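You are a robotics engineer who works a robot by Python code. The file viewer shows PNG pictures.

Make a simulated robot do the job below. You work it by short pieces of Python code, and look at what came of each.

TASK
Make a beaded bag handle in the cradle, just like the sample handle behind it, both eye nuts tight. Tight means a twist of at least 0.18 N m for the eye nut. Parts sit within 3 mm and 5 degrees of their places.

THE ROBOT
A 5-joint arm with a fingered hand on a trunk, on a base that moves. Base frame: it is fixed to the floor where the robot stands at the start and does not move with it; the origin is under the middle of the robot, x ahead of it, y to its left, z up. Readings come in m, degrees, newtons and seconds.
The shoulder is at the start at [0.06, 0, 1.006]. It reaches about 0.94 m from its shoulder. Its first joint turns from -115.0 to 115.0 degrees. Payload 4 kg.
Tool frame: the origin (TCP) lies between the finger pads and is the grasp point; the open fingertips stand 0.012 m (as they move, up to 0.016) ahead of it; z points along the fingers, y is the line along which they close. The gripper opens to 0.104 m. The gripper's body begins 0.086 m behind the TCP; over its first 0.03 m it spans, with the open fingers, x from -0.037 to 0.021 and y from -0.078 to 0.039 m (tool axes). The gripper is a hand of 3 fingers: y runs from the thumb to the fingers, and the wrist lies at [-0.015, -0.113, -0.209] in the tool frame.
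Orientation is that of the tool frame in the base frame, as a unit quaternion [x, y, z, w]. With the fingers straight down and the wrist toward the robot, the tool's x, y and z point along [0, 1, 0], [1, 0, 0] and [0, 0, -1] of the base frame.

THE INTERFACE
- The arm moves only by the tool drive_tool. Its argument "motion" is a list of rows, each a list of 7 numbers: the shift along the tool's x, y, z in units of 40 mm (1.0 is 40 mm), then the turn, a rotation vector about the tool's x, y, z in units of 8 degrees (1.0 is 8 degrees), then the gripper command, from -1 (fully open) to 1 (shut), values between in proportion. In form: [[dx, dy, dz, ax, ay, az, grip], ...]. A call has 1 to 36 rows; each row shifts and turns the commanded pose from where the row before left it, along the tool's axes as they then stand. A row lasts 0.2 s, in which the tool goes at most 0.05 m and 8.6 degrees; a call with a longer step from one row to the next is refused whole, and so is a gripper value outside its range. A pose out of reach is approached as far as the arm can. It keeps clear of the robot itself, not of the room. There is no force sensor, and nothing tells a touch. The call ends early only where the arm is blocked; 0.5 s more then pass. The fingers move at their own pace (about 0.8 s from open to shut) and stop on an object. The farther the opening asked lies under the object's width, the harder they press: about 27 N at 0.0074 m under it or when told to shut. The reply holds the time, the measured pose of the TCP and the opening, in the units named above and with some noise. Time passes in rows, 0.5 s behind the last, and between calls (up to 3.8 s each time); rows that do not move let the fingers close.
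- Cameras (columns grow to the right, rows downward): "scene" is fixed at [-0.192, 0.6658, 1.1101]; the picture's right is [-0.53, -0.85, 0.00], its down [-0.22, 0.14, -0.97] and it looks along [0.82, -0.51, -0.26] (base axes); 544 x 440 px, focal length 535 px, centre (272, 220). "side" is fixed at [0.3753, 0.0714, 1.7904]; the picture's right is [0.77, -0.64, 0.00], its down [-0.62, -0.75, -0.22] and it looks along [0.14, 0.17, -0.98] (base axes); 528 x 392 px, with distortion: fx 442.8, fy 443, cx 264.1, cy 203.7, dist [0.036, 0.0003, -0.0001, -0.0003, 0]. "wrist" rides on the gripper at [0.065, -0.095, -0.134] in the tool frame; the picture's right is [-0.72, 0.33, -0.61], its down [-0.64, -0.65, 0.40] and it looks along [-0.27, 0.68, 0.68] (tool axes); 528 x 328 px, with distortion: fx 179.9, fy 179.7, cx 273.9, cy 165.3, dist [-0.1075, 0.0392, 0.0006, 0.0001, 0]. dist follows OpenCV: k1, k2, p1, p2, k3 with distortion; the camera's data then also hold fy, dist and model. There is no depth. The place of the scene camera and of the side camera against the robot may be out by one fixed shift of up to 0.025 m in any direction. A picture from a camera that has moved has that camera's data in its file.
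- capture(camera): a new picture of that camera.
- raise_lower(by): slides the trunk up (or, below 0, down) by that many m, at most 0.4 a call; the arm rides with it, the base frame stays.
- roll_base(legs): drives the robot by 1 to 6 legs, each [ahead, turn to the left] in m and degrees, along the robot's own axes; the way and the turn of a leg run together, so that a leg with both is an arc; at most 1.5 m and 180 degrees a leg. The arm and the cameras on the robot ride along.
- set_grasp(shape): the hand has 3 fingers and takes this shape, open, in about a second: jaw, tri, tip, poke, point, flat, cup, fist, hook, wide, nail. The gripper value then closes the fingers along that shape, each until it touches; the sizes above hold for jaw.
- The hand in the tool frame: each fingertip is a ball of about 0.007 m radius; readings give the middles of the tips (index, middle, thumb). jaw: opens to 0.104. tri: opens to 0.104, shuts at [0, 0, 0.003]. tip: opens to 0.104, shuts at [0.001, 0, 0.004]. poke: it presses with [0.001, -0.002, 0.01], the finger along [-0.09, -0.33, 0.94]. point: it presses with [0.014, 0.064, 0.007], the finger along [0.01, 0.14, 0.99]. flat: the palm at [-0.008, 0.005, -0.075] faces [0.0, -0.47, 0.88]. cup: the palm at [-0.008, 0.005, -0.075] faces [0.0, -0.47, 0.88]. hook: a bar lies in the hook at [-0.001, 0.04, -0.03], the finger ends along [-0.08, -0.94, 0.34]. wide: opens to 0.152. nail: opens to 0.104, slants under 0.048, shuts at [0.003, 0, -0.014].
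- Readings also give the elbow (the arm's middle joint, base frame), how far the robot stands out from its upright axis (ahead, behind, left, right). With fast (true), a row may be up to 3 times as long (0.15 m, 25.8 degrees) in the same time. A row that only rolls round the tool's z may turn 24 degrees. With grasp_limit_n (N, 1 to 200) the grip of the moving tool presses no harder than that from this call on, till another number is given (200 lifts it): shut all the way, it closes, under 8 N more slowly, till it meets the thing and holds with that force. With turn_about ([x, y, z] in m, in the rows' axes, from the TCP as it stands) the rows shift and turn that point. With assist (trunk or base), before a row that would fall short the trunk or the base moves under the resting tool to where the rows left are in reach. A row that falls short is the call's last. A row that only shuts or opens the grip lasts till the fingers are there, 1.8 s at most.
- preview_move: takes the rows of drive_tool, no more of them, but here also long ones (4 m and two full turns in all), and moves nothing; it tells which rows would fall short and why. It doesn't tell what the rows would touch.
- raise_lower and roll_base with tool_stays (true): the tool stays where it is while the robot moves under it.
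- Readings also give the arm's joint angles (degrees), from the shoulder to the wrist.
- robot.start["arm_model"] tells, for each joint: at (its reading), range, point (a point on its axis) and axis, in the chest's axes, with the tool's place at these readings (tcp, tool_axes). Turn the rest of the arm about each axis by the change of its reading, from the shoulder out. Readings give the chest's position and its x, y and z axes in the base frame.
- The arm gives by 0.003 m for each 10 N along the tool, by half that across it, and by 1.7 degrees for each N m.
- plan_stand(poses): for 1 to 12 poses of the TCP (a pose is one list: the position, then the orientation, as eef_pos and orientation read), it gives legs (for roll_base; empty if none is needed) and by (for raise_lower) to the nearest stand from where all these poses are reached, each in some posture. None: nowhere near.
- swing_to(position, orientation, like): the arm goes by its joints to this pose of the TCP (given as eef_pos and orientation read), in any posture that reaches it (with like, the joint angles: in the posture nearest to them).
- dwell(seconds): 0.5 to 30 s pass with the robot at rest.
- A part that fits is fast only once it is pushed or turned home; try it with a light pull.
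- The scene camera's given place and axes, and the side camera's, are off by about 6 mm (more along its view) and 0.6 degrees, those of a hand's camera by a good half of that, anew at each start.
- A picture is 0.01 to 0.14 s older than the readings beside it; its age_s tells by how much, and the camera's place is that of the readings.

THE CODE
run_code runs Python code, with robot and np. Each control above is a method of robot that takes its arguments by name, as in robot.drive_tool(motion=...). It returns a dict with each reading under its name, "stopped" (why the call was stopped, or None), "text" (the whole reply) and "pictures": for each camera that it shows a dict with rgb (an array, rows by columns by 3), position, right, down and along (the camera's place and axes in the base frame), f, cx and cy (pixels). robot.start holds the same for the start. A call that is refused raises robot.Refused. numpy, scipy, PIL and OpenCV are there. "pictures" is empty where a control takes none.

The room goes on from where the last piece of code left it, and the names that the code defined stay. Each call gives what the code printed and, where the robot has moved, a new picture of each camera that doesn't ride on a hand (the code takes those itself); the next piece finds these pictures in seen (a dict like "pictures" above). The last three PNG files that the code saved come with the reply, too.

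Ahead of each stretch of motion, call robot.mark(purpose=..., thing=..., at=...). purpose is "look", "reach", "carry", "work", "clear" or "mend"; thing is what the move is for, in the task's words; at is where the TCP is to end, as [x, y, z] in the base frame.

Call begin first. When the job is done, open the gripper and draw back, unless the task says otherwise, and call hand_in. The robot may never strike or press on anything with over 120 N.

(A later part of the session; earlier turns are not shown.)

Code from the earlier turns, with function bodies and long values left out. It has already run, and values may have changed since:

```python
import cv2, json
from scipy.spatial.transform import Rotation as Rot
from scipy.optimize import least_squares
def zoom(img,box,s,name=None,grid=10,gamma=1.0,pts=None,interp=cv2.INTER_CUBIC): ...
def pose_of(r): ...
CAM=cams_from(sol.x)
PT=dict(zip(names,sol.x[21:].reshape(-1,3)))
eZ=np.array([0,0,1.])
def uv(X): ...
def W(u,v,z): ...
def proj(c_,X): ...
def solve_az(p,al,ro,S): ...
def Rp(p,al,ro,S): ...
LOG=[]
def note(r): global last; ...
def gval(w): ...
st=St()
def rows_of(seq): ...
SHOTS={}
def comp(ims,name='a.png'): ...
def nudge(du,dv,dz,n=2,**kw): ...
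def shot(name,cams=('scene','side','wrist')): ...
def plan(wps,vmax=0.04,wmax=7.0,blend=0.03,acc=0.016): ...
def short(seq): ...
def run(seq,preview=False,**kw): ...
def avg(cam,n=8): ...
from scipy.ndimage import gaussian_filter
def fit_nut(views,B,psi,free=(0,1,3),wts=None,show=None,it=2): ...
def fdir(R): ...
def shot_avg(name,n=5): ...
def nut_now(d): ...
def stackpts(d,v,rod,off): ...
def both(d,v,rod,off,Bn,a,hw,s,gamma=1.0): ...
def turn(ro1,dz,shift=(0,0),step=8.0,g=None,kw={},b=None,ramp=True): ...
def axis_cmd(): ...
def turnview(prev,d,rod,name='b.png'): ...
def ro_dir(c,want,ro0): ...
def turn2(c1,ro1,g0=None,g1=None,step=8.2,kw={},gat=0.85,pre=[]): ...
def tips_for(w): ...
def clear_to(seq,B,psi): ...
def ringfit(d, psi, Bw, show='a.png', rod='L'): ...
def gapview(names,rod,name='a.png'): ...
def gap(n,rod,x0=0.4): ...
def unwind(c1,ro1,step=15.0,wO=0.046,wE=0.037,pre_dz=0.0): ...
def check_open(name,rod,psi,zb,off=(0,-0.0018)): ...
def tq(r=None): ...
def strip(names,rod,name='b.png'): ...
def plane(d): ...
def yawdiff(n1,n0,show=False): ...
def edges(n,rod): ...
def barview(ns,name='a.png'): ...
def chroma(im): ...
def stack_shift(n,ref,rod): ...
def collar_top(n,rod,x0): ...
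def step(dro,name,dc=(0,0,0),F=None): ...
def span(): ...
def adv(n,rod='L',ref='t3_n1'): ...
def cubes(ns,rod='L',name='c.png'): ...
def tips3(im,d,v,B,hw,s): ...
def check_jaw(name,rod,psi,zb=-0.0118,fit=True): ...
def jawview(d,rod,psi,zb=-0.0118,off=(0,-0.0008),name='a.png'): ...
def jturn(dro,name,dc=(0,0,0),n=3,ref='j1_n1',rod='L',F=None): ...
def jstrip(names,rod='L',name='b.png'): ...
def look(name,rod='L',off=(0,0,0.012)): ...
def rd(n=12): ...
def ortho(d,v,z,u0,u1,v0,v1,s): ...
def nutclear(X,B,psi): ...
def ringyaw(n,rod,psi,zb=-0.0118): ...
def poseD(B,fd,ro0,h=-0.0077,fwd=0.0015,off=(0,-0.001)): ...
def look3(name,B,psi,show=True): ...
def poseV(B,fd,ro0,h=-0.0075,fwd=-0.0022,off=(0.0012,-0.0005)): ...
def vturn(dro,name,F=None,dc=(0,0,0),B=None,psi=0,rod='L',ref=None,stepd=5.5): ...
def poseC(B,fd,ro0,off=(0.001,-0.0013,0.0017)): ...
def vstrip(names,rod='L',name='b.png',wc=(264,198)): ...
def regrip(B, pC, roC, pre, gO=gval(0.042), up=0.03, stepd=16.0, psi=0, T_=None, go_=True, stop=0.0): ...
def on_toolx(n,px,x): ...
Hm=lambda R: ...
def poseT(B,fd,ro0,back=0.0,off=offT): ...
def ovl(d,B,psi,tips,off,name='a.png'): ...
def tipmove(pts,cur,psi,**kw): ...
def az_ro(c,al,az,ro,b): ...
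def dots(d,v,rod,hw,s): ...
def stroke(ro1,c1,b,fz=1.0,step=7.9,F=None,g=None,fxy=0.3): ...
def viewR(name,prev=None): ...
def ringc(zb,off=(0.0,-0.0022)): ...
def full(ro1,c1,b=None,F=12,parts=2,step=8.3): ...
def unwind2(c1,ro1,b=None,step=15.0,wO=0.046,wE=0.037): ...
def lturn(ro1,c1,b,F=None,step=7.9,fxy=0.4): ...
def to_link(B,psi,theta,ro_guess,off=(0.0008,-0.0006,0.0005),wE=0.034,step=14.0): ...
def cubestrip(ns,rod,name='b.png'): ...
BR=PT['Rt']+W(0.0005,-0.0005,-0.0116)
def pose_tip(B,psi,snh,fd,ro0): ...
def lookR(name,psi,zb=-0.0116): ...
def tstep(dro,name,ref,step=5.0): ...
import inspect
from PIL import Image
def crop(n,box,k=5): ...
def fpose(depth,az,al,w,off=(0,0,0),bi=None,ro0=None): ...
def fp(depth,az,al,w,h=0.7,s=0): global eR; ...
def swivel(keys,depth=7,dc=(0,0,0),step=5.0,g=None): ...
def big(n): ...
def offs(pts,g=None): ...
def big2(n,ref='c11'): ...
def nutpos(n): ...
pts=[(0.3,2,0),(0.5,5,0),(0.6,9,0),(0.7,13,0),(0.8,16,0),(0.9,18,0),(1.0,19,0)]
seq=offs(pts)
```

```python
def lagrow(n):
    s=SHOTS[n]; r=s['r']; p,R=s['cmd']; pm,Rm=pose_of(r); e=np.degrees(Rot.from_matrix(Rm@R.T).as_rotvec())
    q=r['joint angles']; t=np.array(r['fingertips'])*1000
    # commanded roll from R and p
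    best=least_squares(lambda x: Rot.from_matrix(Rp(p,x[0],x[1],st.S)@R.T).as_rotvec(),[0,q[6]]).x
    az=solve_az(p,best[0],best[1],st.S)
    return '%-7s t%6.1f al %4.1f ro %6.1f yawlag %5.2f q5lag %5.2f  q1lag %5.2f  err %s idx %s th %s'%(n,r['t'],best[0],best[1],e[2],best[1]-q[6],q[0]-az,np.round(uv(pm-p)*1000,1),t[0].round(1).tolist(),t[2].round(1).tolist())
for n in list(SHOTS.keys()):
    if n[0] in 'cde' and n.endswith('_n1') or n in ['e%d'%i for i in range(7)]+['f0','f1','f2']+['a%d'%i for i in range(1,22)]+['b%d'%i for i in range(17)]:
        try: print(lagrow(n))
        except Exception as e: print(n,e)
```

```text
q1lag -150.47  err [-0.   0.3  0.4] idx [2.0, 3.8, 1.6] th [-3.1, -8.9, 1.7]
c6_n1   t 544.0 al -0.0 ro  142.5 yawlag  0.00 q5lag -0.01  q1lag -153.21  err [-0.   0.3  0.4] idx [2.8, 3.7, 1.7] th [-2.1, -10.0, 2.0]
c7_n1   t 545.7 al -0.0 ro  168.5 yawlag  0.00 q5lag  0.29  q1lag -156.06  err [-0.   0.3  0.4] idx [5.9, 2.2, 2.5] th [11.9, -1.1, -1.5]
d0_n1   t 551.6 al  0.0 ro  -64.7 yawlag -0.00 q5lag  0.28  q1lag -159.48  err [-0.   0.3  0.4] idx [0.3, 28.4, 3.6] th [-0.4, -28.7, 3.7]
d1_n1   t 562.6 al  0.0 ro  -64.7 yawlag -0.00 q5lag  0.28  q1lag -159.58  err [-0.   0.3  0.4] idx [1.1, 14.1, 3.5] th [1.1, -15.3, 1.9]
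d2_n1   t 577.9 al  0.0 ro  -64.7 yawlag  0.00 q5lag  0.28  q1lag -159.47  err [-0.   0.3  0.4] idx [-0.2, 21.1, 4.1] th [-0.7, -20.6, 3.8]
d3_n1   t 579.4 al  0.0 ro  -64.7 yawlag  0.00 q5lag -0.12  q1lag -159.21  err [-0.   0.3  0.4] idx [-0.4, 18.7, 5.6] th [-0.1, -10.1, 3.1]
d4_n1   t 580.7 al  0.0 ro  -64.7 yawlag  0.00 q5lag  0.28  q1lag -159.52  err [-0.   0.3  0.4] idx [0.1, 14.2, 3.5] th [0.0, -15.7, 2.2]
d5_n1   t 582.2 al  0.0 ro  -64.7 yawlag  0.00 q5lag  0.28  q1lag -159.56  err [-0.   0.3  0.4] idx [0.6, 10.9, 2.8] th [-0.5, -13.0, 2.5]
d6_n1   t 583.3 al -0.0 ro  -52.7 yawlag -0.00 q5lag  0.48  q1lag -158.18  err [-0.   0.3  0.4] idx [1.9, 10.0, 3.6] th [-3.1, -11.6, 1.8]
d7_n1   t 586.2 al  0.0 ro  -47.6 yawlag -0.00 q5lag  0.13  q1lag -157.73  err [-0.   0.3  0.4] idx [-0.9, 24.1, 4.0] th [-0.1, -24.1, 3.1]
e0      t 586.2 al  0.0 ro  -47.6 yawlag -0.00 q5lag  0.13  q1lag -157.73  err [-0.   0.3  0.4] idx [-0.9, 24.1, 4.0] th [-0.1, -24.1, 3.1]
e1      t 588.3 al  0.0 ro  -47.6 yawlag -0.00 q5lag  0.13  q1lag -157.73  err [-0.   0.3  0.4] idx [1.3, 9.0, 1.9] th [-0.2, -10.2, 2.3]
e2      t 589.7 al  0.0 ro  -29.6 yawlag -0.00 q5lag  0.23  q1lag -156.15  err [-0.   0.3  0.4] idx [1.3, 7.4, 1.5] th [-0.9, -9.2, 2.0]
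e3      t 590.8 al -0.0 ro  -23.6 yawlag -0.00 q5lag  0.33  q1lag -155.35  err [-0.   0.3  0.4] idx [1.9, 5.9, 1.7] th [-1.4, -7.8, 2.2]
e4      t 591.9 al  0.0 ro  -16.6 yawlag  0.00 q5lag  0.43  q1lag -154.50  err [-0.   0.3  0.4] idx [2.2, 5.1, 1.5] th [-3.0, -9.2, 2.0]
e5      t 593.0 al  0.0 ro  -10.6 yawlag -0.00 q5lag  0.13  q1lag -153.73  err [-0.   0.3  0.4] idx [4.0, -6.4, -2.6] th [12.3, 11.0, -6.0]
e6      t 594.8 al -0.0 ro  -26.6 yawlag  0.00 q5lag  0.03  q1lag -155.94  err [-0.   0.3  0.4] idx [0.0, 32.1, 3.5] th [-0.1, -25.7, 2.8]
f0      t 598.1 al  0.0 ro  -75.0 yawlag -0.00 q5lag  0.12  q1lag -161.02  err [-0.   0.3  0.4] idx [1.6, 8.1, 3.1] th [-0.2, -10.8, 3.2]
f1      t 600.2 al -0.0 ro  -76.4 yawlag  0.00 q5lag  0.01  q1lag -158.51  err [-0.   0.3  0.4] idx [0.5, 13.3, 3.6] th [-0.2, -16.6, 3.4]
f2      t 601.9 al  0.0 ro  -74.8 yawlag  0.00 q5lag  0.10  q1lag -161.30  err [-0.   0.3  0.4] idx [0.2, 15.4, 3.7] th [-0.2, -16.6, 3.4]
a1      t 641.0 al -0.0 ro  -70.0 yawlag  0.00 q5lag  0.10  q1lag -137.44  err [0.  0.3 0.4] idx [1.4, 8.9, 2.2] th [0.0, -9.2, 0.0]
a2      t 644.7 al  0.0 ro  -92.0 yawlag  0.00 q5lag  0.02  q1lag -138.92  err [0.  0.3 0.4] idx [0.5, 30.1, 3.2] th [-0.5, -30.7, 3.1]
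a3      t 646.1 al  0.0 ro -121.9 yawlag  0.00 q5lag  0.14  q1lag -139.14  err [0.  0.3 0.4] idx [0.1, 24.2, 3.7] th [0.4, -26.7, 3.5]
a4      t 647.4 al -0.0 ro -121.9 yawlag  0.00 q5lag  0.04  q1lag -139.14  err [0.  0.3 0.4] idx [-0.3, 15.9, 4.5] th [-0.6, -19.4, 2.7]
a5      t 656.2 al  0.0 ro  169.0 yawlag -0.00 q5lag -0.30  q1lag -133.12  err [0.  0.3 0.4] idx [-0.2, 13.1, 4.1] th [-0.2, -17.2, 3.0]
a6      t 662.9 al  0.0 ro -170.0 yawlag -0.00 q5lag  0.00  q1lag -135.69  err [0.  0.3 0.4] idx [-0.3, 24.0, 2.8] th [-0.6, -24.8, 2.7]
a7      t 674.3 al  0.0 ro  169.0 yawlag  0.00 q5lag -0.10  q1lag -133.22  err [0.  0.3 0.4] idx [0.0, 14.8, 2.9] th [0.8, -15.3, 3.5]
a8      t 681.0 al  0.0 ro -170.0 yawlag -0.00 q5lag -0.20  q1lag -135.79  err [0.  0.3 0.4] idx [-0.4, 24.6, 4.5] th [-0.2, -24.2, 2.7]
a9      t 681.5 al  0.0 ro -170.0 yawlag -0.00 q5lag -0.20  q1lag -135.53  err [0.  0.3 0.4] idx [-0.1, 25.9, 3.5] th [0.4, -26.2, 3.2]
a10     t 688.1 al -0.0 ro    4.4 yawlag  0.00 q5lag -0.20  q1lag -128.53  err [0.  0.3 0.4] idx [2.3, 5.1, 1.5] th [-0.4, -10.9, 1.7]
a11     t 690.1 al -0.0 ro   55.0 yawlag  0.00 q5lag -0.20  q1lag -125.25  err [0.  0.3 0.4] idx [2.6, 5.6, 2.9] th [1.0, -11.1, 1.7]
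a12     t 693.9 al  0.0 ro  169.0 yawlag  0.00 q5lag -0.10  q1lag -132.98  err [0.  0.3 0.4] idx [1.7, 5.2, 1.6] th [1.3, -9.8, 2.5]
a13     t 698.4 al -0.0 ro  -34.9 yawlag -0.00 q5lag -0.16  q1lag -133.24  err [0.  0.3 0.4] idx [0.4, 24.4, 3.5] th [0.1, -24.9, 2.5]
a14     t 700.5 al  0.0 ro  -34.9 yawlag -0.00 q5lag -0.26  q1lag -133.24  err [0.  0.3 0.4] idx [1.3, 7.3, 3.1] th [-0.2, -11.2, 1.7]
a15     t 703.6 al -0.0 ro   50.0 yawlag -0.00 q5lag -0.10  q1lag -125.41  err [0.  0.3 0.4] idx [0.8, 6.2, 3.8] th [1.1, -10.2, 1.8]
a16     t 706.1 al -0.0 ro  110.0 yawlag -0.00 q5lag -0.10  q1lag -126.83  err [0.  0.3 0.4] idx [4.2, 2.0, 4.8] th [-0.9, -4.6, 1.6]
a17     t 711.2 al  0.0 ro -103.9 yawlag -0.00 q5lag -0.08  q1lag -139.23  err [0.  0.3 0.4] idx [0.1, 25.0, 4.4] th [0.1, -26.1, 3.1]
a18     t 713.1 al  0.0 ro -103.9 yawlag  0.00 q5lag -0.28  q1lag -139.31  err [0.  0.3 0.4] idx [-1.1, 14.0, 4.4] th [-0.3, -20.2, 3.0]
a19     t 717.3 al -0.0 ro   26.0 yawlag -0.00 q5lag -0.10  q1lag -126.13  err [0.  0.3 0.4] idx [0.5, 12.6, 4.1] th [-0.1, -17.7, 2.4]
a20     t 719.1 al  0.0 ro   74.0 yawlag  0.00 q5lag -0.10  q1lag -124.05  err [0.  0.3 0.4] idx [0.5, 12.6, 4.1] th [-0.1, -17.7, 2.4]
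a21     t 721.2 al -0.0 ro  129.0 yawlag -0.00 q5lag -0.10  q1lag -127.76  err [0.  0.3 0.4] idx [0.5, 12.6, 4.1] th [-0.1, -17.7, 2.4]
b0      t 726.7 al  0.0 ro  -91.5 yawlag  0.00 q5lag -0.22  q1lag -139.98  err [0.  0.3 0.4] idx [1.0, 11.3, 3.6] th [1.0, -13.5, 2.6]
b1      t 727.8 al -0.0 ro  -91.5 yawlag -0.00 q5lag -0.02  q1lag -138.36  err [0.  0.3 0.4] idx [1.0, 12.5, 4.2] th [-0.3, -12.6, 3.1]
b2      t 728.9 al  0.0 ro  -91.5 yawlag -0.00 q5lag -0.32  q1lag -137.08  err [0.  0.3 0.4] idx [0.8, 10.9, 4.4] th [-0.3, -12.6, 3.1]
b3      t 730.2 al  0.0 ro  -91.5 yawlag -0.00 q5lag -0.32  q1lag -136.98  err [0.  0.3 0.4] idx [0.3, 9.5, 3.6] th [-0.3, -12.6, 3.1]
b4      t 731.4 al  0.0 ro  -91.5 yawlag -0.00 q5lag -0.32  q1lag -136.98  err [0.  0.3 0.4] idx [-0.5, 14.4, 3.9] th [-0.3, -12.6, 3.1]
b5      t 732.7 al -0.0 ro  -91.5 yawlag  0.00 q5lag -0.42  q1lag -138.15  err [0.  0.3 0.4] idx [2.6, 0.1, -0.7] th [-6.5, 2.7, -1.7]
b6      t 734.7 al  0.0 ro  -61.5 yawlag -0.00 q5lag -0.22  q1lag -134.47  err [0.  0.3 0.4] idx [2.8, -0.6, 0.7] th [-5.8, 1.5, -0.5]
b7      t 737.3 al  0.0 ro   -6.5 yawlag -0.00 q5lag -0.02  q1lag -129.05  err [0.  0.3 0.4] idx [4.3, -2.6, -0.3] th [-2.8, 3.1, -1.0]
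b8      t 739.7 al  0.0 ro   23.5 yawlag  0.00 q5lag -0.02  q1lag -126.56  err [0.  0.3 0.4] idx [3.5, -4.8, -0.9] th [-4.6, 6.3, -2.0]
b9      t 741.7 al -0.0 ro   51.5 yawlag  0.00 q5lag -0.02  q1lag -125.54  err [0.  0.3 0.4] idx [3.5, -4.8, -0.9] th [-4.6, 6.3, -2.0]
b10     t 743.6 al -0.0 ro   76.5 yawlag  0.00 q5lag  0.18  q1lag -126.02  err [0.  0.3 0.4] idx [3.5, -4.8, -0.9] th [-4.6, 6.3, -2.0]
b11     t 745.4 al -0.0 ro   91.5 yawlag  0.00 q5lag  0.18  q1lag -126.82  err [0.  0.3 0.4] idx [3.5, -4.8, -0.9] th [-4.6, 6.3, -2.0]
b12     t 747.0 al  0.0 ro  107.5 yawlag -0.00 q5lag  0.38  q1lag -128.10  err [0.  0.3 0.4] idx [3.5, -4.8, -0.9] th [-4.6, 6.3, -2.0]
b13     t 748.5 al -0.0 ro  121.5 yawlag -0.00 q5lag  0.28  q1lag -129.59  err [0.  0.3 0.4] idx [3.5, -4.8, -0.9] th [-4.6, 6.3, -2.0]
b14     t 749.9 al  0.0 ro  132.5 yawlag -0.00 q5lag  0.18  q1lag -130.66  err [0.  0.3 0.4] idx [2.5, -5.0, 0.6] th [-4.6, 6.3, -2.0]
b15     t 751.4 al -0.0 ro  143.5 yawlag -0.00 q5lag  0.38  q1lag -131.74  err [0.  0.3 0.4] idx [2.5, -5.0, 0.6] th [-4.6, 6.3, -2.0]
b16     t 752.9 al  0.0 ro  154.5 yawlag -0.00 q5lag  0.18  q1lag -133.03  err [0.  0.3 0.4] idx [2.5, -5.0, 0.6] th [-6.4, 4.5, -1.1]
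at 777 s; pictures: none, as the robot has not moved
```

```python
def lag2(n):
    s=SHOTS[n]; r=s['r']; p,R=s['cmd']; q=r['joint angles']; t=np.array(r['fingertips'])*1000
    best=least_squares(lambda x: Rot.from_matrix(Rp(p,x[0],x[1],st.S)@R.T).as_rotvec(),[0,q[6]]).x
    L=[x for x in LOG if x['t']==r['t']]
    ye=np.degrees(Rot.from_matrix(pose_of(L[0])[1]@R.T).as_rotvec())[2] if L else np.nan
    return '%-7s t%6.1f al%5.1f ro %6.1f fdir %6.1f q5lag %5.2f yawlag %5.2f idx %s th %s'%(n,r['t'],best[0],best[1],fdir(R),best[1]-q[6],ye,t[0].round(1).tolist(),t[2].round(1).tolist())
for n in SHOTS:
    t=SHOTS[n]['r']['t'] if 'r' in SHOTS[n] else 0
    if 470<t<625 or 730<t<754:
        try: print(lag2(n))
        except Exception as e: print(n,e)
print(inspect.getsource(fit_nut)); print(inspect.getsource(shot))
```

```text
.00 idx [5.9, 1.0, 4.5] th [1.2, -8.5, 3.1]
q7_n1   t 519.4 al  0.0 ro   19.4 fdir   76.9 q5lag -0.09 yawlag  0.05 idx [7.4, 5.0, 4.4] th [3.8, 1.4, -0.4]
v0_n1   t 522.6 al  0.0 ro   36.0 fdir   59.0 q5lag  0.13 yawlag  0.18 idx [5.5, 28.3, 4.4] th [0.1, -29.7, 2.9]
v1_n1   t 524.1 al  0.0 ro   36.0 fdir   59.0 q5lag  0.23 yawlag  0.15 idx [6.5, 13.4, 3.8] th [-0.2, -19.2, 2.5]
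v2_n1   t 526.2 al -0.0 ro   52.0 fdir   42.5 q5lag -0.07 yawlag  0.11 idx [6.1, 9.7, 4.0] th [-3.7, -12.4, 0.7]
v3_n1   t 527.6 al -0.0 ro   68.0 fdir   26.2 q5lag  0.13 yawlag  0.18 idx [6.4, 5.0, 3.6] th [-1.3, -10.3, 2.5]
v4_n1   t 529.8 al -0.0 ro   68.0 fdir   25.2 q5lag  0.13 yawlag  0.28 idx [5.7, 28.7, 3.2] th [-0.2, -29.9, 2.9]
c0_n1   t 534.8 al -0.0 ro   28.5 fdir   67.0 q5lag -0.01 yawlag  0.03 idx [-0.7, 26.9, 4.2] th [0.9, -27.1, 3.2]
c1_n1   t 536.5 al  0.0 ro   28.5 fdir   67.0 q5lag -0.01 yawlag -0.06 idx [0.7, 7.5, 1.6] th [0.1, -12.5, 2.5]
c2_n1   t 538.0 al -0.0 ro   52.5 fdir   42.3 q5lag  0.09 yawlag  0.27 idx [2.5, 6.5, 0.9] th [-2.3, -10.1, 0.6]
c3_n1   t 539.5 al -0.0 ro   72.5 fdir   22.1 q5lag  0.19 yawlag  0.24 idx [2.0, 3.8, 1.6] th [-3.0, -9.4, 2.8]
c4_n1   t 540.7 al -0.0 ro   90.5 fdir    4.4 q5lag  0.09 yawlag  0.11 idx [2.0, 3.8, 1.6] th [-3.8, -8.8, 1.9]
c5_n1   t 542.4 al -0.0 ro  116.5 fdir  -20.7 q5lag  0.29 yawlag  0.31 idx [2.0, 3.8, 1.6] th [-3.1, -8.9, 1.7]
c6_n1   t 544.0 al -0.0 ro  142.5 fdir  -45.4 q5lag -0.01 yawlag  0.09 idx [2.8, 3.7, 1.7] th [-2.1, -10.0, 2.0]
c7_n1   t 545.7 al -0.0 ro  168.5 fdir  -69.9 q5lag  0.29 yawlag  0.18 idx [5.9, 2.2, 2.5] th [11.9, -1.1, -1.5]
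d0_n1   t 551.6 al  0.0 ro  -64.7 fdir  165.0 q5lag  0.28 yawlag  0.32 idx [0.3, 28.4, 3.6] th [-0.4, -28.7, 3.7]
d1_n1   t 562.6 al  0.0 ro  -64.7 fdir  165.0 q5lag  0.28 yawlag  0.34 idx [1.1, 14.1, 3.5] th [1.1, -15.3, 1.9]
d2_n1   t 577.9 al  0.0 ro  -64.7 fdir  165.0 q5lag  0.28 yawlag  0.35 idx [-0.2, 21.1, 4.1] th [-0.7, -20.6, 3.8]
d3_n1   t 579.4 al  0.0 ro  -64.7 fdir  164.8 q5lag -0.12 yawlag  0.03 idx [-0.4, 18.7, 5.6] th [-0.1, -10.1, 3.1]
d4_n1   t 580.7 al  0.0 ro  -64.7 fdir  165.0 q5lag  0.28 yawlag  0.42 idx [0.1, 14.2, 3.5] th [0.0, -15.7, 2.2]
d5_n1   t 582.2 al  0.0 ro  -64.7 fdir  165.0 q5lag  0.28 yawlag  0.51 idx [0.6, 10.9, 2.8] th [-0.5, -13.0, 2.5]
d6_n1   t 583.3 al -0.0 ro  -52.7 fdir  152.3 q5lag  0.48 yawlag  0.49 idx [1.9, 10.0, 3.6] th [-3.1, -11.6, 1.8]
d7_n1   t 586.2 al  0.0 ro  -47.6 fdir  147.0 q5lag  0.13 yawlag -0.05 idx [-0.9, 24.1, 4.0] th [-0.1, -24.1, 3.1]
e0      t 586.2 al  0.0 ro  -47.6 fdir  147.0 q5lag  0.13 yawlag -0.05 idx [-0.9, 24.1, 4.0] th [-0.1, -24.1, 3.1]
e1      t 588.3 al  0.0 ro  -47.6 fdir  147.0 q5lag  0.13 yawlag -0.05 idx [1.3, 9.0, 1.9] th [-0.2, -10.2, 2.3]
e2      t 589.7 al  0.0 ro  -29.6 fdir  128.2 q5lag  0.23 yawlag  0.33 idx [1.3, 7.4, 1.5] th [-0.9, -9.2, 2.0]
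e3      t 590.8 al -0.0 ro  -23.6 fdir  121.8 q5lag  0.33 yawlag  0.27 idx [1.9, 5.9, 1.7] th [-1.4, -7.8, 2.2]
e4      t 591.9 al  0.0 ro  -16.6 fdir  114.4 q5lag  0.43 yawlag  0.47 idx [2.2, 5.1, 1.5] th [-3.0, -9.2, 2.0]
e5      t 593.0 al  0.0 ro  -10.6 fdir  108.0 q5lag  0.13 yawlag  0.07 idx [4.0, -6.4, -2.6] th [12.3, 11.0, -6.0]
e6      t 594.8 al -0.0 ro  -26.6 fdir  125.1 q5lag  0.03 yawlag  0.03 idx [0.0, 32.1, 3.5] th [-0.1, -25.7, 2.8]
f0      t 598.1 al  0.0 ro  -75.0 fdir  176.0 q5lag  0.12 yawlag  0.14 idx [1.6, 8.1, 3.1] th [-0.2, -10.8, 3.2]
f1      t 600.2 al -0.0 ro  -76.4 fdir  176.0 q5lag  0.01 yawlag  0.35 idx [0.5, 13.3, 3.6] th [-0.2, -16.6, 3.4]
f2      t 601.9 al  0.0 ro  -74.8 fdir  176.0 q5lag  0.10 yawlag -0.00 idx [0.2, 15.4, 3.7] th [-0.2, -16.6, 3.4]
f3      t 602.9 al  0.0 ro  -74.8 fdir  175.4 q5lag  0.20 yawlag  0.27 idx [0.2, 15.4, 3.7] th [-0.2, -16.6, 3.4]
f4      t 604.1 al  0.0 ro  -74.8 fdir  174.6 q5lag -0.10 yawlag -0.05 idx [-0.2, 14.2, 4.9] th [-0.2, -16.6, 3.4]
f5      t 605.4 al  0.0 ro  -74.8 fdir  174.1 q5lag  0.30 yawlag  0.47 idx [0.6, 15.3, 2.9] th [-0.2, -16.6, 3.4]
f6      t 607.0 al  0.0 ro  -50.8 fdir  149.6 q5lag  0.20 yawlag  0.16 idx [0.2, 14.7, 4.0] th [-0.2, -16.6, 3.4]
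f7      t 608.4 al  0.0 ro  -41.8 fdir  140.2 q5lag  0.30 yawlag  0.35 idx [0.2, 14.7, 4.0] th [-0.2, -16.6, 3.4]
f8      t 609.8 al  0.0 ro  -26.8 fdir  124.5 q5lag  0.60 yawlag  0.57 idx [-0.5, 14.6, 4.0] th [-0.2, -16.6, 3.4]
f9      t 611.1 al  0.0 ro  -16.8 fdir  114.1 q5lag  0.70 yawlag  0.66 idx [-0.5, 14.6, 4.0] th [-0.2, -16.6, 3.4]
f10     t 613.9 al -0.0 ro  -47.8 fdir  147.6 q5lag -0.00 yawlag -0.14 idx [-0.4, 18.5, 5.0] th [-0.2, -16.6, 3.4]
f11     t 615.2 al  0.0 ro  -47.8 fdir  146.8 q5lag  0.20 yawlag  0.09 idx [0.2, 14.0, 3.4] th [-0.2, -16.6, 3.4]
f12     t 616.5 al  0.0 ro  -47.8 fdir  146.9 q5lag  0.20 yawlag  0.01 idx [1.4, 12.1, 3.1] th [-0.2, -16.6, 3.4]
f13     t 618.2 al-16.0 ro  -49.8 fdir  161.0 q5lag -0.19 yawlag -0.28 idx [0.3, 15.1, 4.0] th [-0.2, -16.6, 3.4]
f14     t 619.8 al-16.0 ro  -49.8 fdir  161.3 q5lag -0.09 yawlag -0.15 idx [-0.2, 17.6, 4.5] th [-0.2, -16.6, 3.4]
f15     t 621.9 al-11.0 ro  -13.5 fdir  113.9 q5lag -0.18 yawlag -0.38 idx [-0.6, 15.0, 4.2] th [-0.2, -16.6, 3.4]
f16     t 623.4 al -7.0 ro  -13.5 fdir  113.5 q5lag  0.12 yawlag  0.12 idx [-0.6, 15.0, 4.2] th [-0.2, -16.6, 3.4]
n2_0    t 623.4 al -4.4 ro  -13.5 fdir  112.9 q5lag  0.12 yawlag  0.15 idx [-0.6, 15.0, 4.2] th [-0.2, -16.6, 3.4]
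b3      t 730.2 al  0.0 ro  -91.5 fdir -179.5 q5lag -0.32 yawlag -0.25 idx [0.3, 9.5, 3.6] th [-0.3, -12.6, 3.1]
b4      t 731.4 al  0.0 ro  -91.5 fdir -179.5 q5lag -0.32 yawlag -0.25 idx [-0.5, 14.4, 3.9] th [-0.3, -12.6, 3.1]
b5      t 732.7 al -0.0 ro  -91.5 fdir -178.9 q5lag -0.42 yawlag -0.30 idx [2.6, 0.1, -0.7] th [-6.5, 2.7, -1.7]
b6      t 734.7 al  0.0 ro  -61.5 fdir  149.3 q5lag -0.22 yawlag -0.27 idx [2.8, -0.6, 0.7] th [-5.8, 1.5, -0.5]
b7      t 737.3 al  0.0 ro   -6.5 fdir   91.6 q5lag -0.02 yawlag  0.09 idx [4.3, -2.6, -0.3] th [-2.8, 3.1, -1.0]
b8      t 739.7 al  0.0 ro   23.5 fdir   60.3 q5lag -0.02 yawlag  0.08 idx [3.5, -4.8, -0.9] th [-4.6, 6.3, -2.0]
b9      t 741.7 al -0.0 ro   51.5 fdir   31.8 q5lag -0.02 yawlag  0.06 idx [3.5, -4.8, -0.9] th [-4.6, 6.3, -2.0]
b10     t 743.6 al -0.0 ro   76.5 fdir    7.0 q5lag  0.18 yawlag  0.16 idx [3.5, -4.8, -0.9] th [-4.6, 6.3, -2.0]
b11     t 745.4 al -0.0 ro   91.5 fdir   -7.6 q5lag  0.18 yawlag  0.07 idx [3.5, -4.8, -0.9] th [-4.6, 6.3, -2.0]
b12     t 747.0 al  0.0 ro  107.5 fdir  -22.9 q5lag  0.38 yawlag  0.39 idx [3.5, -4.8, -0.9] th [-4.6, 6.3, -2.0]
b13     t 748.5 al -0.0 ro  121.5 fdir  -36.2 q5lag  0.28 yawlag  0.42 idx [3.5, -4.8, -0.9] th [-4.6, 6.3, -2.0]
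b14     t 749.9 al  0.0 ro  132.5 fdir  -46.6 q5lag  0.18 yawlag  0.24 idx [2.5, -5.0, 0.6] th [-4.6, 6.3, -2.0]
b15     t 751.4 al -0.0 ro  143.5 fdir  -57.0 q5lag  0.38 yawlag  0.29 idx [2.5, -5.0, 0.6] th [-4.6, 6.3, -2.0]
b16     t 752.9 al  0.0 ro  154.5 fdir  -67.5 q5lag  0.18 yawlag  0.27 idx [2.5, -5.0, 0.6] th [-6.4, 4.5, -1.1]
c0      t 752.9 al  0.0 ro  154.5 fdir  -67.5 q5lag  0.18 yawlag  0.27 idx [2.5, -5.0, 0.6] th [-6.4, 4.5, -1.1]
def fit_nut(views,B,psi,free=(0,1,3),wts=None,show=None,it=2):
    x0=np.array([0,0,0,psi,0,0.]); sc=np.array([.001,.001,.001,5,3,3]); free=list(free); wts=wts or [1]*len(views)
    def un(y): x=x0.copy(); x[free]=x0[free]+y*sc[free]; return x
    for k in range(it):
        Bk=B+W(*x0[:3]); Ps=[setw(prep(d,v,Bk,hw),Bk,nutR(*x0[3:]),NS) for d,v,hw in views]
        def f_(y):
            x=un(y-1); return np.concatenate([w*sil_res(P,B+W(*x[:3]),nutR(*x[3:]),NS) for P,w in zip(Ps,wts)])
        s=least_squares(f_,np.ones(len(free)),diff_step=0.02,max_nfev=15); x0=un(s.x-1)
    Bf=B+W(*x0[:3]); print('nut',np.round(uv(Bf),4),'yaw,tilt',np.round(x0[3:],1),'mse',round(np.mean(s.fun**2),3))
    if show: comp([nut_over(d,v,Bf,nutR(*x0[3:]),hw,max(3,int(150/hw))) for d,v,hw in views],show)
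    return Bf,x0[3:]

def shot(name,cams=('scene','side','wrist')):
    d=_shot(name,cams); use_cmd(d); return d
at 777 s; pictures: none, as the robot has not moved
```

```python
ns=['rodR','a12','a15','a16','a21','b5','b6','b7','b8','b9','b10','b11','b12','b13','b14','b15','b16','c7','c16']
cubestrip(ns,'R','a.png')
sc=avg('scene',24)
comp([zoom(sc,(22,150,105,300),6,grid=0,gamma=0.7),zoom(sc,(66,185,160,375),5,grid=0,gamma=0.7)],'b.png')
```

```text
at 777 s; pictures: a.png, b.png
```

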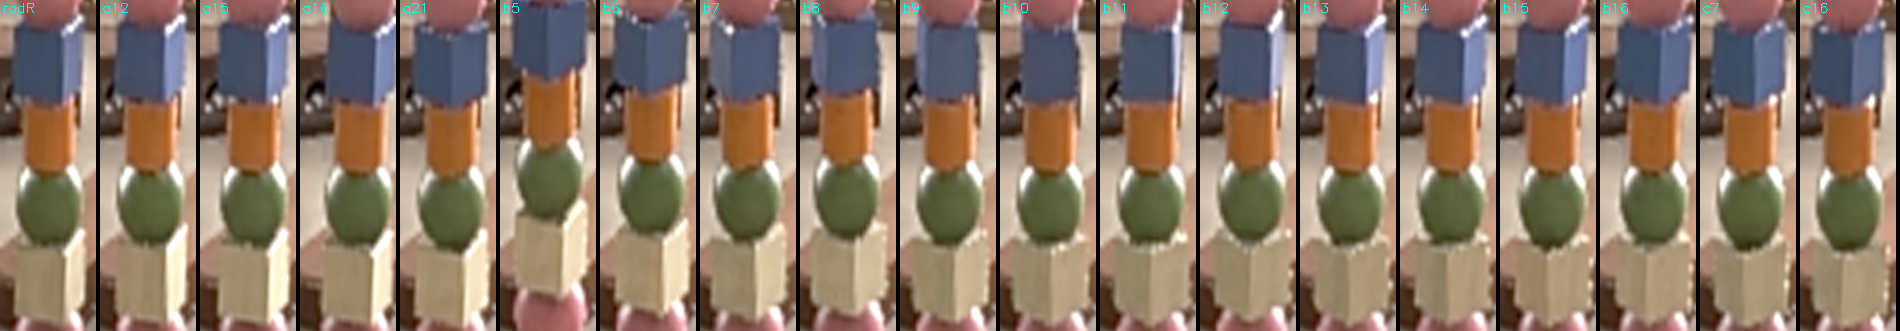

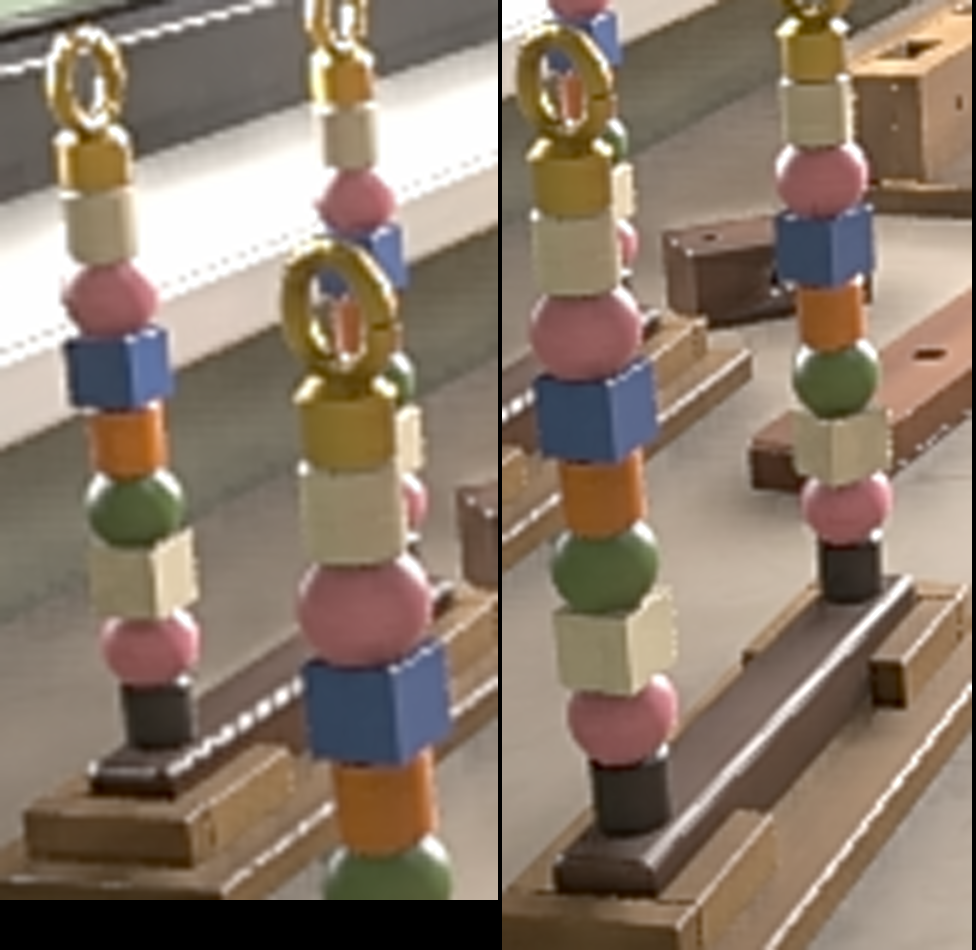

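```python
ns=['u7_n1','g8_n1','j3_n1','j6_n1','k2_n1','k5_n1','k9_n1','q3_n1','q7_n1','v2_n1','v4_n1','c2_n1','c4_n1','c7_n1','d6_n1','e4','f7','f9','c16']
cubestrip(ns,'L','a.png')
ns=['s17_n1','s19_n1','m1_n1','s20_n1','s22_n1','s24_n1','s26_n1','s28_n1','m2_n1','u6_n1','u7_n1']
cubestrip(ns,'L','b.png')
print([(n,SHOTS[n]['r']['t']) for n in ns])
```

```text
[('s17_n1', 336.4), ('s19_n1', 348.6), ('m1_n1', 350.6), ('s20_n1', 356.3), ('s22_n1', 359.2), ('s24_n1', 362.1), ('s26_n1', 364.9), ('s28_n1', 367.9), ('m2_n1', 369.4), ('u6_n1', 372.7), ('u7_n1', 373.4)]
at 777 s; pictures: a.png, b.png
```

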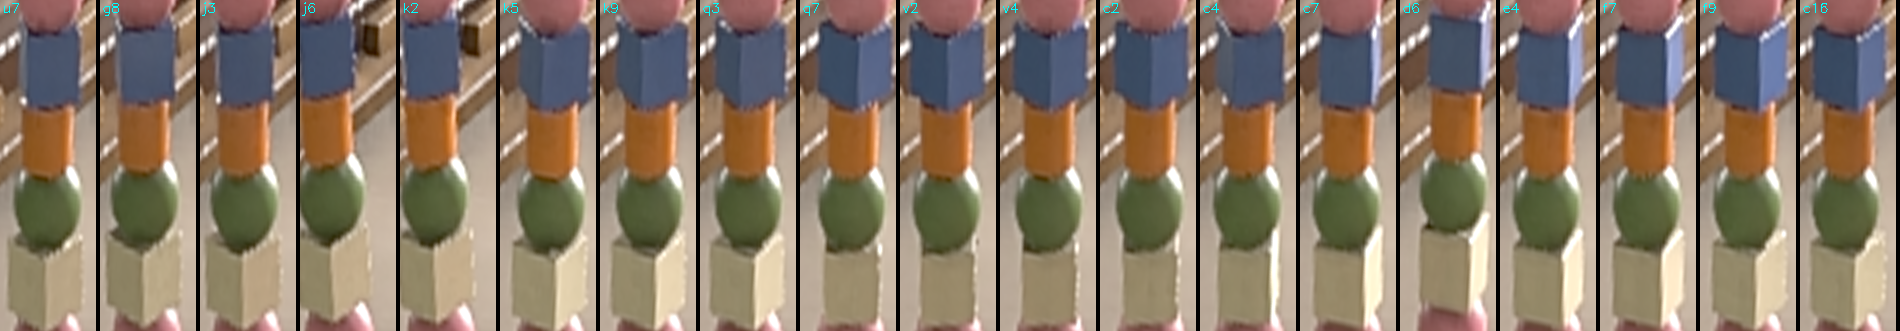

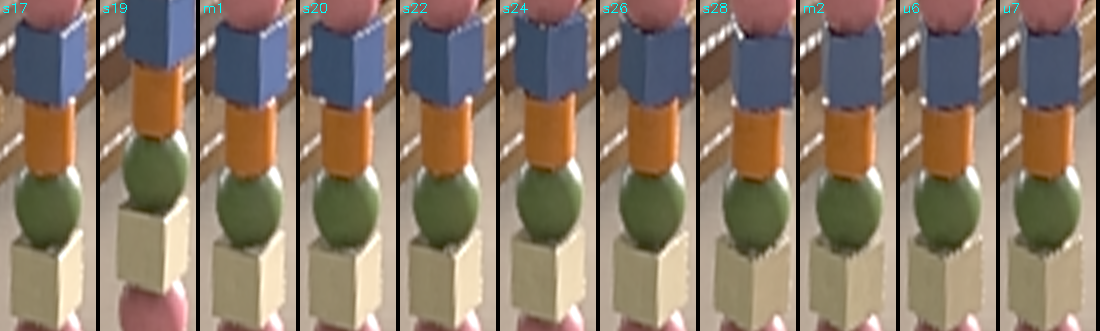

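```python
print(PT.keys(),{k:np.round(uv(v),4).tolist() for k,v in PT.items()})
SC=avg('scene',40)
def cprof(img,c,zr=(-4,3)):
    cam=np.array(seen['scene']['position']); h=c-cam; h[2]=0; h/=np.linalg.norm(h); s=np.cross(h,eZ)
    xs=np.arange(-18,18,0.1); zs=np.arange(11,-14,-0.25)
    X=(c-h*0.006)+xs[None,:,None]/1000*s+zs[:,None,None]/1000*eZ
    m=proj('scene',X.reshape(-1,3)).reshape(len(zs),len(xs),2).astype(np.float32)
    im=cv2.remap(img.astype(np.float32),m[...,0],m[...,1],cv2.INTER_CUBIC)
    k=(zs>=zr[0])&(zs<=zr[1]); hu=uv(h)
    return im,xs,im[k].mean(0),np.degrees(np.arctan2(hu[1],hu[0]))
CUB={}
for rod in 'LR':
    for nm,k in(('cream',2),('blue',5)): CUB[rod+nm]=PT[rod+'b']+[0,0,0.018*k+0.009]
print({k:np.round(uv(v),4).tolist() for k,v in CUB.items()})
ims=[]
for k,c in CUB.items():
    im,xs,pr,az=cprof(SC,c); ims.append(cv2.resize((np.clip(im/230,0,1)**0.7*255).astype(np.uint8),(432,400))); print(k,az)
comp(ims,'a.png')
```

```text
dict_keys(['ccube1', 'orange1', 'bcube1', 'green1', 'cbar1', 'cbar2', 'green2', 'ccube2', 'orange2', 'pinkA', 'cracked', 'black1', 'pinkB', 'pinkC', 'pinkD', 'cround', 'gcube', 'black2', 'bbar', 'bcube2', 'rod1base', 'rod2base', 'rod1tip', 'rod2tip', 'h1', 'h2', 'h3', 'h4', 'ring1', 'ring2', 'blk1', 'cr_a', 'cr_b', 'tray_a', 'tray_b', 'Lb', 'Lt', 'Rb', 'Rt', 'Rm', 'Rm2', 'Lm2', 'bh']) {'ccube1': [-0.0949, 0.5399, 0.8026], 'orange1': [-0.107, 0.5065, 0.8026], 'bcube1': [-0.0986, 0.4716, 0.8027], 'green1': [-0.0514, 0.5465, 0.8025], 'cbar1': [-0.0623, 0.5067, 0.8026], 'cbar2': [-0.0588, 0.4767, 0.8027], 'green2': [-0.0177, 0.4838, 0.8028], 'ccube2': [-0.0061, 0.5254, 0.8027], 'orange2': [0.0179, 0.5581, 0.8026], 'pinkA': [0.0594, 0.5569, 0.8027], 'cracked': [0.0366, 0.5146, 0.8027], 'black1': [0.0269, 0.4792, 0.8027], 'pinkB':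 [0.0728, 0.5064, 0.8026], 'pinkC': [0.118, 0.506, 0.8027], 'pinkD': [0.1628, 0.5066, 0.8027], 'cround': [0.0728, 0.4613, 0.8026], 'gcube': [0.1055, 0.5457, 0.8027], 'black2': [0.1476, 0.5413, 0.8027], 'bbar': [0.1331, 0.4618, 0.8027], 'bcube2': [0.1744, 0.4552, 0.8028], 'rod1base': [0.4675, 0.4577, 0.8018], 'rod2base': [0.591, 0.4575, 0.8018], 'rod1tip': [0.4675, 0.4577, 0.9567], 'rod2tip': [0.591, 0.4575, 0.9567], 'h1': [0.3977, 0.5361, 0.7969], 'h2': [0.4655, 0.5359, 0.7974], 'h3': [0.5207, 0.5359, 0.7975], 'h4': [0.5758, 0.5354, 0.7974], 'ring1': [0.141, 0.8416, 0.9839], 'ring2': [0.2645, 0.8413, 0.9837], 'blk1': [0.3699, 0.8523, 0.8109], 'cr_a': [-0.1054, 0.6328, 0.7896], 'cr_b': [0.0929, 0.6329, 0.7896], 'tray_a': [-0.1292, 0.4399, 0.7845], 'tray_b': [-0.1298, 0.5724, 0.7846], 'Lb': [-0.0687, 0.6678, 0.8129], 'Lt': [-0.0686, 0.6678, 0.9672], 'Rb': [0.0548, 0.6673, 0.813], 'Rt': [0.0548, 0.6672, 0.9673], 'Rm': [0.0555, 0.6668, 0.9389], 'Rm2': [0.0555, 0.6668, 0.8973], 'Lm2': [-0.0679, 0.6674, 0.8871], 'bh': [0.0543, 0.6684, 0.9898]}
{'Lcream': [-0.0687, 0.6678, 0.8579], 'Lblue': [-0.0687, 0.6678, 0.9119], 'Rcream': [0.0548, 0.6673, 0.858], 'Rblue': [0.0548, 0.6673, 0.912]}
Lcream 29.481029383002262
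Lblue 29.481029383002262
Rcream 24.444676167399745
Rblue 24.444676167399745
at 777 s; pictures: a.png
```

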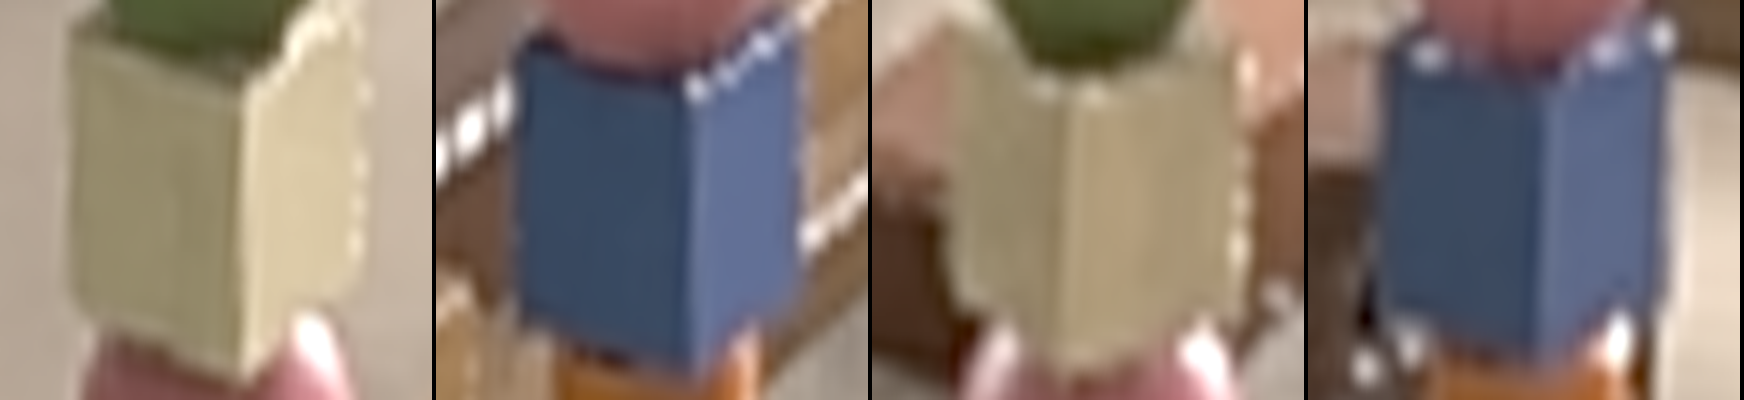

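```python
CAMC=CAM['scene'][1]
def cprof(img,c,zr=(-4,1.5)):
    h=c-CAMC; h[2]=0; h/=np.linalg.norm(h); s=np.cross(h,eZ)
    xs=np.arange(-18,18,0.1); zs=np.arange(11,-14,-0.25)
    X=(c-h*0.006)+xs[None,:,None]/1000*s+zs[:,None,None]/1000*eZ
    m=proj('scene',X.reshape(-1,3)).reshape(len(zs),len(xs),2).astype(np.float32)
    im=cv2.remap(img.astype(np.float32),m[...,0],m[...,1],cv2.INTER_CUBIC)
    k=(zs>=zr[0]-2)&(zs<=zr[1]+2); hu=uv(h)
    return im,xs,im[k],np.degrees(np.arctan2(hu[1],hu[0]))
def cyaw(img,c,mid=(-7.5,7.5),show=None):
    im,xs,rows,az=cprof(img,c); pr=np.median(rows,0)
    ch=pr/pr.sum(1,keepdims=True)*600
    g1=np.linalg.norm(np.gradient(gaussian_filter(pr,(3,0)),axis=0),axis=1); g2=np.linalg.norm(np.gradient(gaussian_filter(ch,(3,0)),axis=0),axis=1)
    def pk(g,a,b):
        i=np.where((xs>a)&(xs<b))[0]; j=i[g[i].argmax()]; k=np.arange(max(j-12,0),min(j+13,len(xs))); w_=np.clip(g[k]-0.5*g[j],0,None); return (xs[k]*w_).sum()/w_.sum()
    l,r_=pk(g2,-15.5,-8),pk(g2,8,15.5); m_=pk(g1,*mid)
    a=45-np.degrees(np.arcsin(np.clip((m_-(l+r_)/2)/12.4,-1,1)))
    v=cv2.resize((np.clip(im/230,0,1)**0.7*255).astype(np.uint8),(288,300))
    for x in(l,m_,r_): cv2.line(v,(int((x+18)*8),100),(int((x+18)*8),200),(255,0,0),1)
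    cv2.putText(v,'%.1f'%(a-az),(2,16),0,0.6,(0,255,255),2)
    return round(a-az,1),round(r_-l,1),round((l+r_)/2,1),v
SM={'Scream':W(0.137,0.843,0.858),'Sblue':W(0.137,0.843,0.912)}
ims=[]
for k,c in list(CUB.items())+list(SM.items()):
    o=cyaw(SC,c); print(k,o[:3]); ims.append(o[3])
comp(ims,'a.png'); ims=[]
for n in('rodR','s17_n1','a12'):
    for k in(('Rcream','Rblue') if n!='s17_n1' else ('Lcream','Lblue')):
        o=cyaw(SHOTS[n]['scene'],CUB[k]); print(n,k,o[:3]); ims.append(o[3])
comp(ims,'b.png')
```

```text
Lcream (np.float64(4.3), np.float64(23.4), np.float64(-0.4))
Lblue (np.float64(3.0), np.float64(23.7), np.float64(0.5))
Rcream (np.float64(33.5), np.float64(26.2), np.float64(0.8))
Rblue (np.float64(8.4), np.float64(24.7), np.float64(-1.1))
Scream (np.float64(-2.4), np.float64(26.1), np.float64(2.7))
Sblue (np.float64(2.9), np.float64(22.4), np.float64(3.8))
rodR Rcream (np.float64(-1.9), np.float64(23.8), np.float64(0.9))
rodR Rblue (np.float64(-7.3), np.float64(23.0), np.float64(-0.7))
s17_n1 Lcream (np.float64(-0.8), np.float64(24.2), np.float64(0.0))
s17_n1 Lblue (np.float64(-0.4), np.float64(23.5), np.float64(0.9))
a12 Rcream (np.float64(-2.8), np.float64(24.2), np.float64(1.1))
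a12 Rblue (np.float64(-4.7), np.float64(23.0), np.float64(0.1))
at 777 s; pictures: a.png, b.png
```

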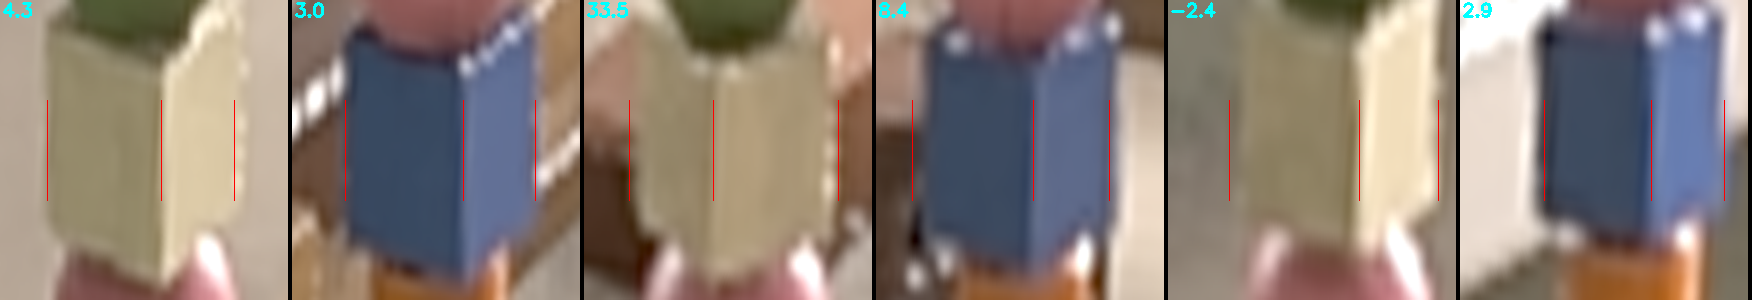

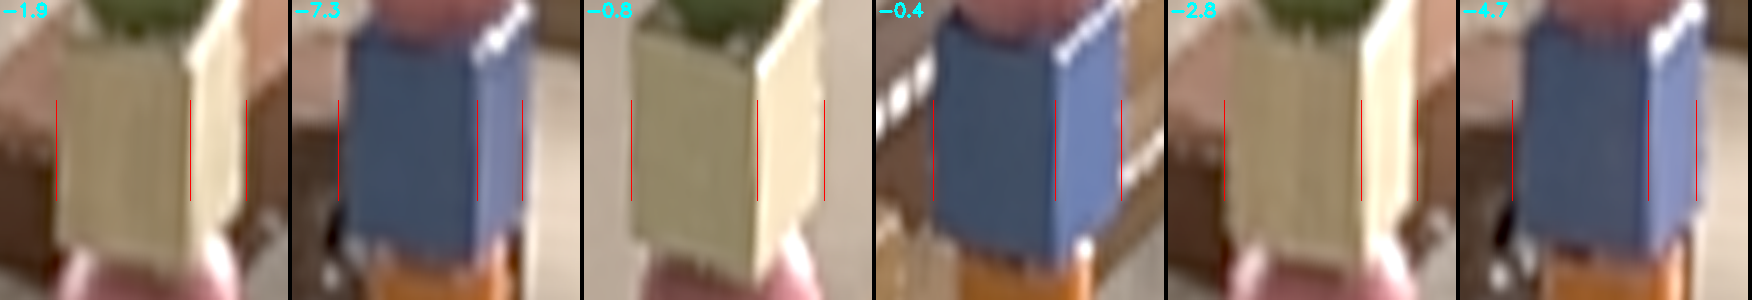

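```python
p0=st.p.copy()
wps=[(p0+W(0.002,-0.001,0.005),34,st.ro,gval(0.022),0.002),(p0+W(0.014,-0.014,0.014),34,st.ro,gval(0.026),0.01),(W(0.072,0.598,0.985),37,140,gval(0.026),0.03),(W(0.062,0.598,0.868),42,162,gval(0.026))]
seq=[(p0+W(0.0005,0,0.001),34,st.ro,gval(0.016))]+plan(wps,vmax=0.035,acc=0.008)
for s in seq: print(np.round(uv(s[0]),4),round(s[1],1),round(s[2],1),round((1-s[3])/2*104,1))
print(clear_to([(s[0]+W(0,0.002,0),)+s[1:] for s in seq[:8]],BR,75).tolist())
t=robot.preview_move(motion=rows_of(seq)[0]); print(t['text'])
R=Rp(seq[-1][0],42,162,st.S); print(np.round([uv(R[:,i]) for i in range(3)],2),'finger',np.round(uv(R@np.array([-0.09,-0.33,0.94])),2),'cam',np.round(uv(seq[-1][0]+R@np.array([0.065,-0.095,-0.134])),3))
print(robot.start['arm_model'])
```

```text
[0.0536 0.6576 0.9933] 34 120.8 16.0
[0.0553 0.6563 0.9971] 34.0 120.8 22.0
[0.0631 0.6478 1.0032] 34.0 120.8 26.0
[0.0679 0.6364 1.003 ] 34.5 123.8 26.0
[0.0692 0.6245 0.9974] 35.3 128.8 26.0
[0.0707 0.6104 0.9908] 36.2 134.8 26.0
[0.0711 0.6001 0.9783] 37.2 140.6 26.0
[0.0695 0.598  0.9559] 38.2 145.5 26.0
[0.0674 0.598  0.9316] 39.3 150.1 26.0
[0.0654 0.598  0.9082] 40.3 154.4 26.0
[0.0639 0.598  0.8904] 41.0 157.8 26.0
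[0.0629 0.598  0.8781] 41.6 160.1 26.0
[0.0623 0.598  0.8715] 41.9 161.4 26.0
[0.0621 0.598  0.8687] 42.0 161.9 26.0
[0.062 0.598 0.868] 42.0 162.0 26.0
[[1.9, 8.8], [4.4, 13.7], [13.8, 19.7], [22.7, 24.0], [30.7, 27.8], [42.9, 35.8], [54.1, 41.0], [56.2, 41.5]]
every row is in reach
fingertips at the last pose, as now bent (base frame): [[0.442, 0.414, 0.857], [0.404, 0.382, 0.879], [0.439, 0.42, 0.877]]
[[ 0.97  0.16  0.21]
 [ 0.23 -0.18 -0.96]
 [-0.11  0.97 -0.21]] finger [-0.27  0.96  0.1 ] cam [0.118 0.495 1.   ]
{'at': [-69.43, -17.68, 0.0, 131.94, 0.0, 28.73, 0.56], 'range': [[-112.0, 112.0], [-18.0, 155.0], [0.0, 0.0], [2.0, 147.0], [0.0, 0.0], [-115.0, 115.0], [-172.0, 172.0]], 'point': [[0.06, -0.0001, -0.0999], [0.06, -0.0001, 0.0001], [0.0492, -0.0291, 0.0971], [0.0363, -0.0633, 0.3348], [0.0781, 0.0479, 0.3222], [0.1553, 0.2538, 0.2231], [0.1701, 0.2932, 0.1672]], 'axis': [[0.0, 0.0001, -1.0], [-0.9362, 0.3513, 0.0001], [0.0, 0.0, 0.0], [-0.9362, 0.3513, 0.0001], [0.0, 0.0, 0.0], [-0.9362, 0.3513, 0.0001], [0.2114, 0.5636, -0.7985]], 'slides': [False, False, False, False, False, False, False], 'tcp': [0.1808, 0.3656, 0.014], 'tool_axes': [[-0.9335, 0.3586, 0.0059], [0.3586, 0.9335, 0.0001], [-0.0055, 0.0022, -1.0]]}
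at 777 s; pictures: scene, side
```

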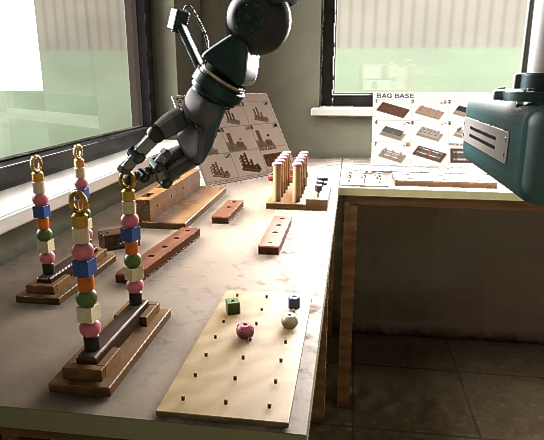

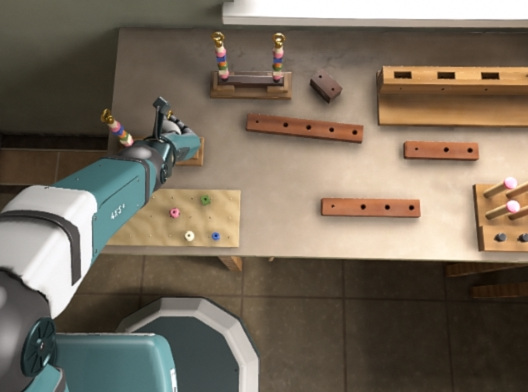

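```python
wps=[(p0+W(0.003,-0.001,0.006),34,st.ro,gval(0.022),0.002),(p0+W(0.014,-0.014,0.014),34,st.ro,gval(0.026),0.01),(W(0.072,0.600,0.985),37,140,gval(0.026),0.035),(W(0.064,0.600,0.900),42,162,gval(0.026))]
seq=[(p0+W(0.001,0,0.002),34,st.ro,gval(0.016))]+plan(wps,vmax=0.035,acc=0.008)
assert short(seq) is None
robot.mark(purpose='clear',thing='right eye nut',at=[float(x) for x in seq[-1][0]])
r=run(seq)
robot.mark(purpose='reach',thing='right cream cube bead',at=[float(x) for x in W(0.061,0.635,0.858)])
r=note(robot.set_grasp(shape='poke')); print(r['text'])
d=shot_avg('g0',8)
print([np.round(stack_shift('g0','rodR',r_),2) for r_ in 'LR'])
Bf,ang=fit_nut([(d,'scene',22),(d,'side',12)],BR,75,free=(0,1,2,3),show='a.png')
Image.fromarray(np.clip(d['wrist'],0,255).astype(np.uint8)).resize((1056,656),Image.BICUBIC).save('c.png')
comp([zoom(d['scene'],(60,130,280,380),4,grid=0,gamma=0.7)],'b.png')
```

```text
t 780.3 uvz [0.0629 0.6033 0.8996] open 0.0253 q [-85.2, 48.1, 0.0, 124.9, 0.0, -35.3, 162.3] stop None
  err mm [-1.1  3.3 -0.4] deg [ 0.33  0.12 -0.01] rows 15 tips [[0.0005, 0.0209, 0.004], [-0.0095, -0.0038, -0.0473], [-0.0002, -0.021, 0.0026]]
t 781.9 uvz [0.063  0.6034 0.8996] open 0.0001 q [-85.2, 48.1, 0.0, 124.9, 0.0, -35.3, 162.2] stop None
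t: 781.9
eef_pos: [0.4419, 0.4156, 0.8996]
orientation: [0.761, -0.151, 0.25, -0.579]
opening: 0.0001
shape: poke
fingertips: [[0.0017, 0.0071, 0.0056], [-0.0097, -0.0031, -0.0417], [0.0112, 0.0015, -0.0387]]
joint angles: [-85.2, 48.1, 0.0, 124.9, 0.0, -35.3, 162.2]
elbow: [0.2469, 0.2295, 1.3936]
trunk travel left (down, up): [-0.707, 0.283]
robot x, y, heading: [0.0053, 0.0719, -40.8]
stands out: [0.286, 0.286, 0.556, 0.326]
chest position: [0.0058, 0.0726, 1.1962]
chest axes: [[0.76, -0.6499, 0.0], [0.6499, 0.76, -0.0002], [0.0001, 0.0002, 1.0]]
[array([-0.19, -0.82]), array([-0.61, -0.36])]
nut [0.0536 0.6665 0.9555] yaw,tilt [67.5  0.   0. ] mse 0.415
at 782 s; pictures: scene, side, a.png, c.png, b.png
```

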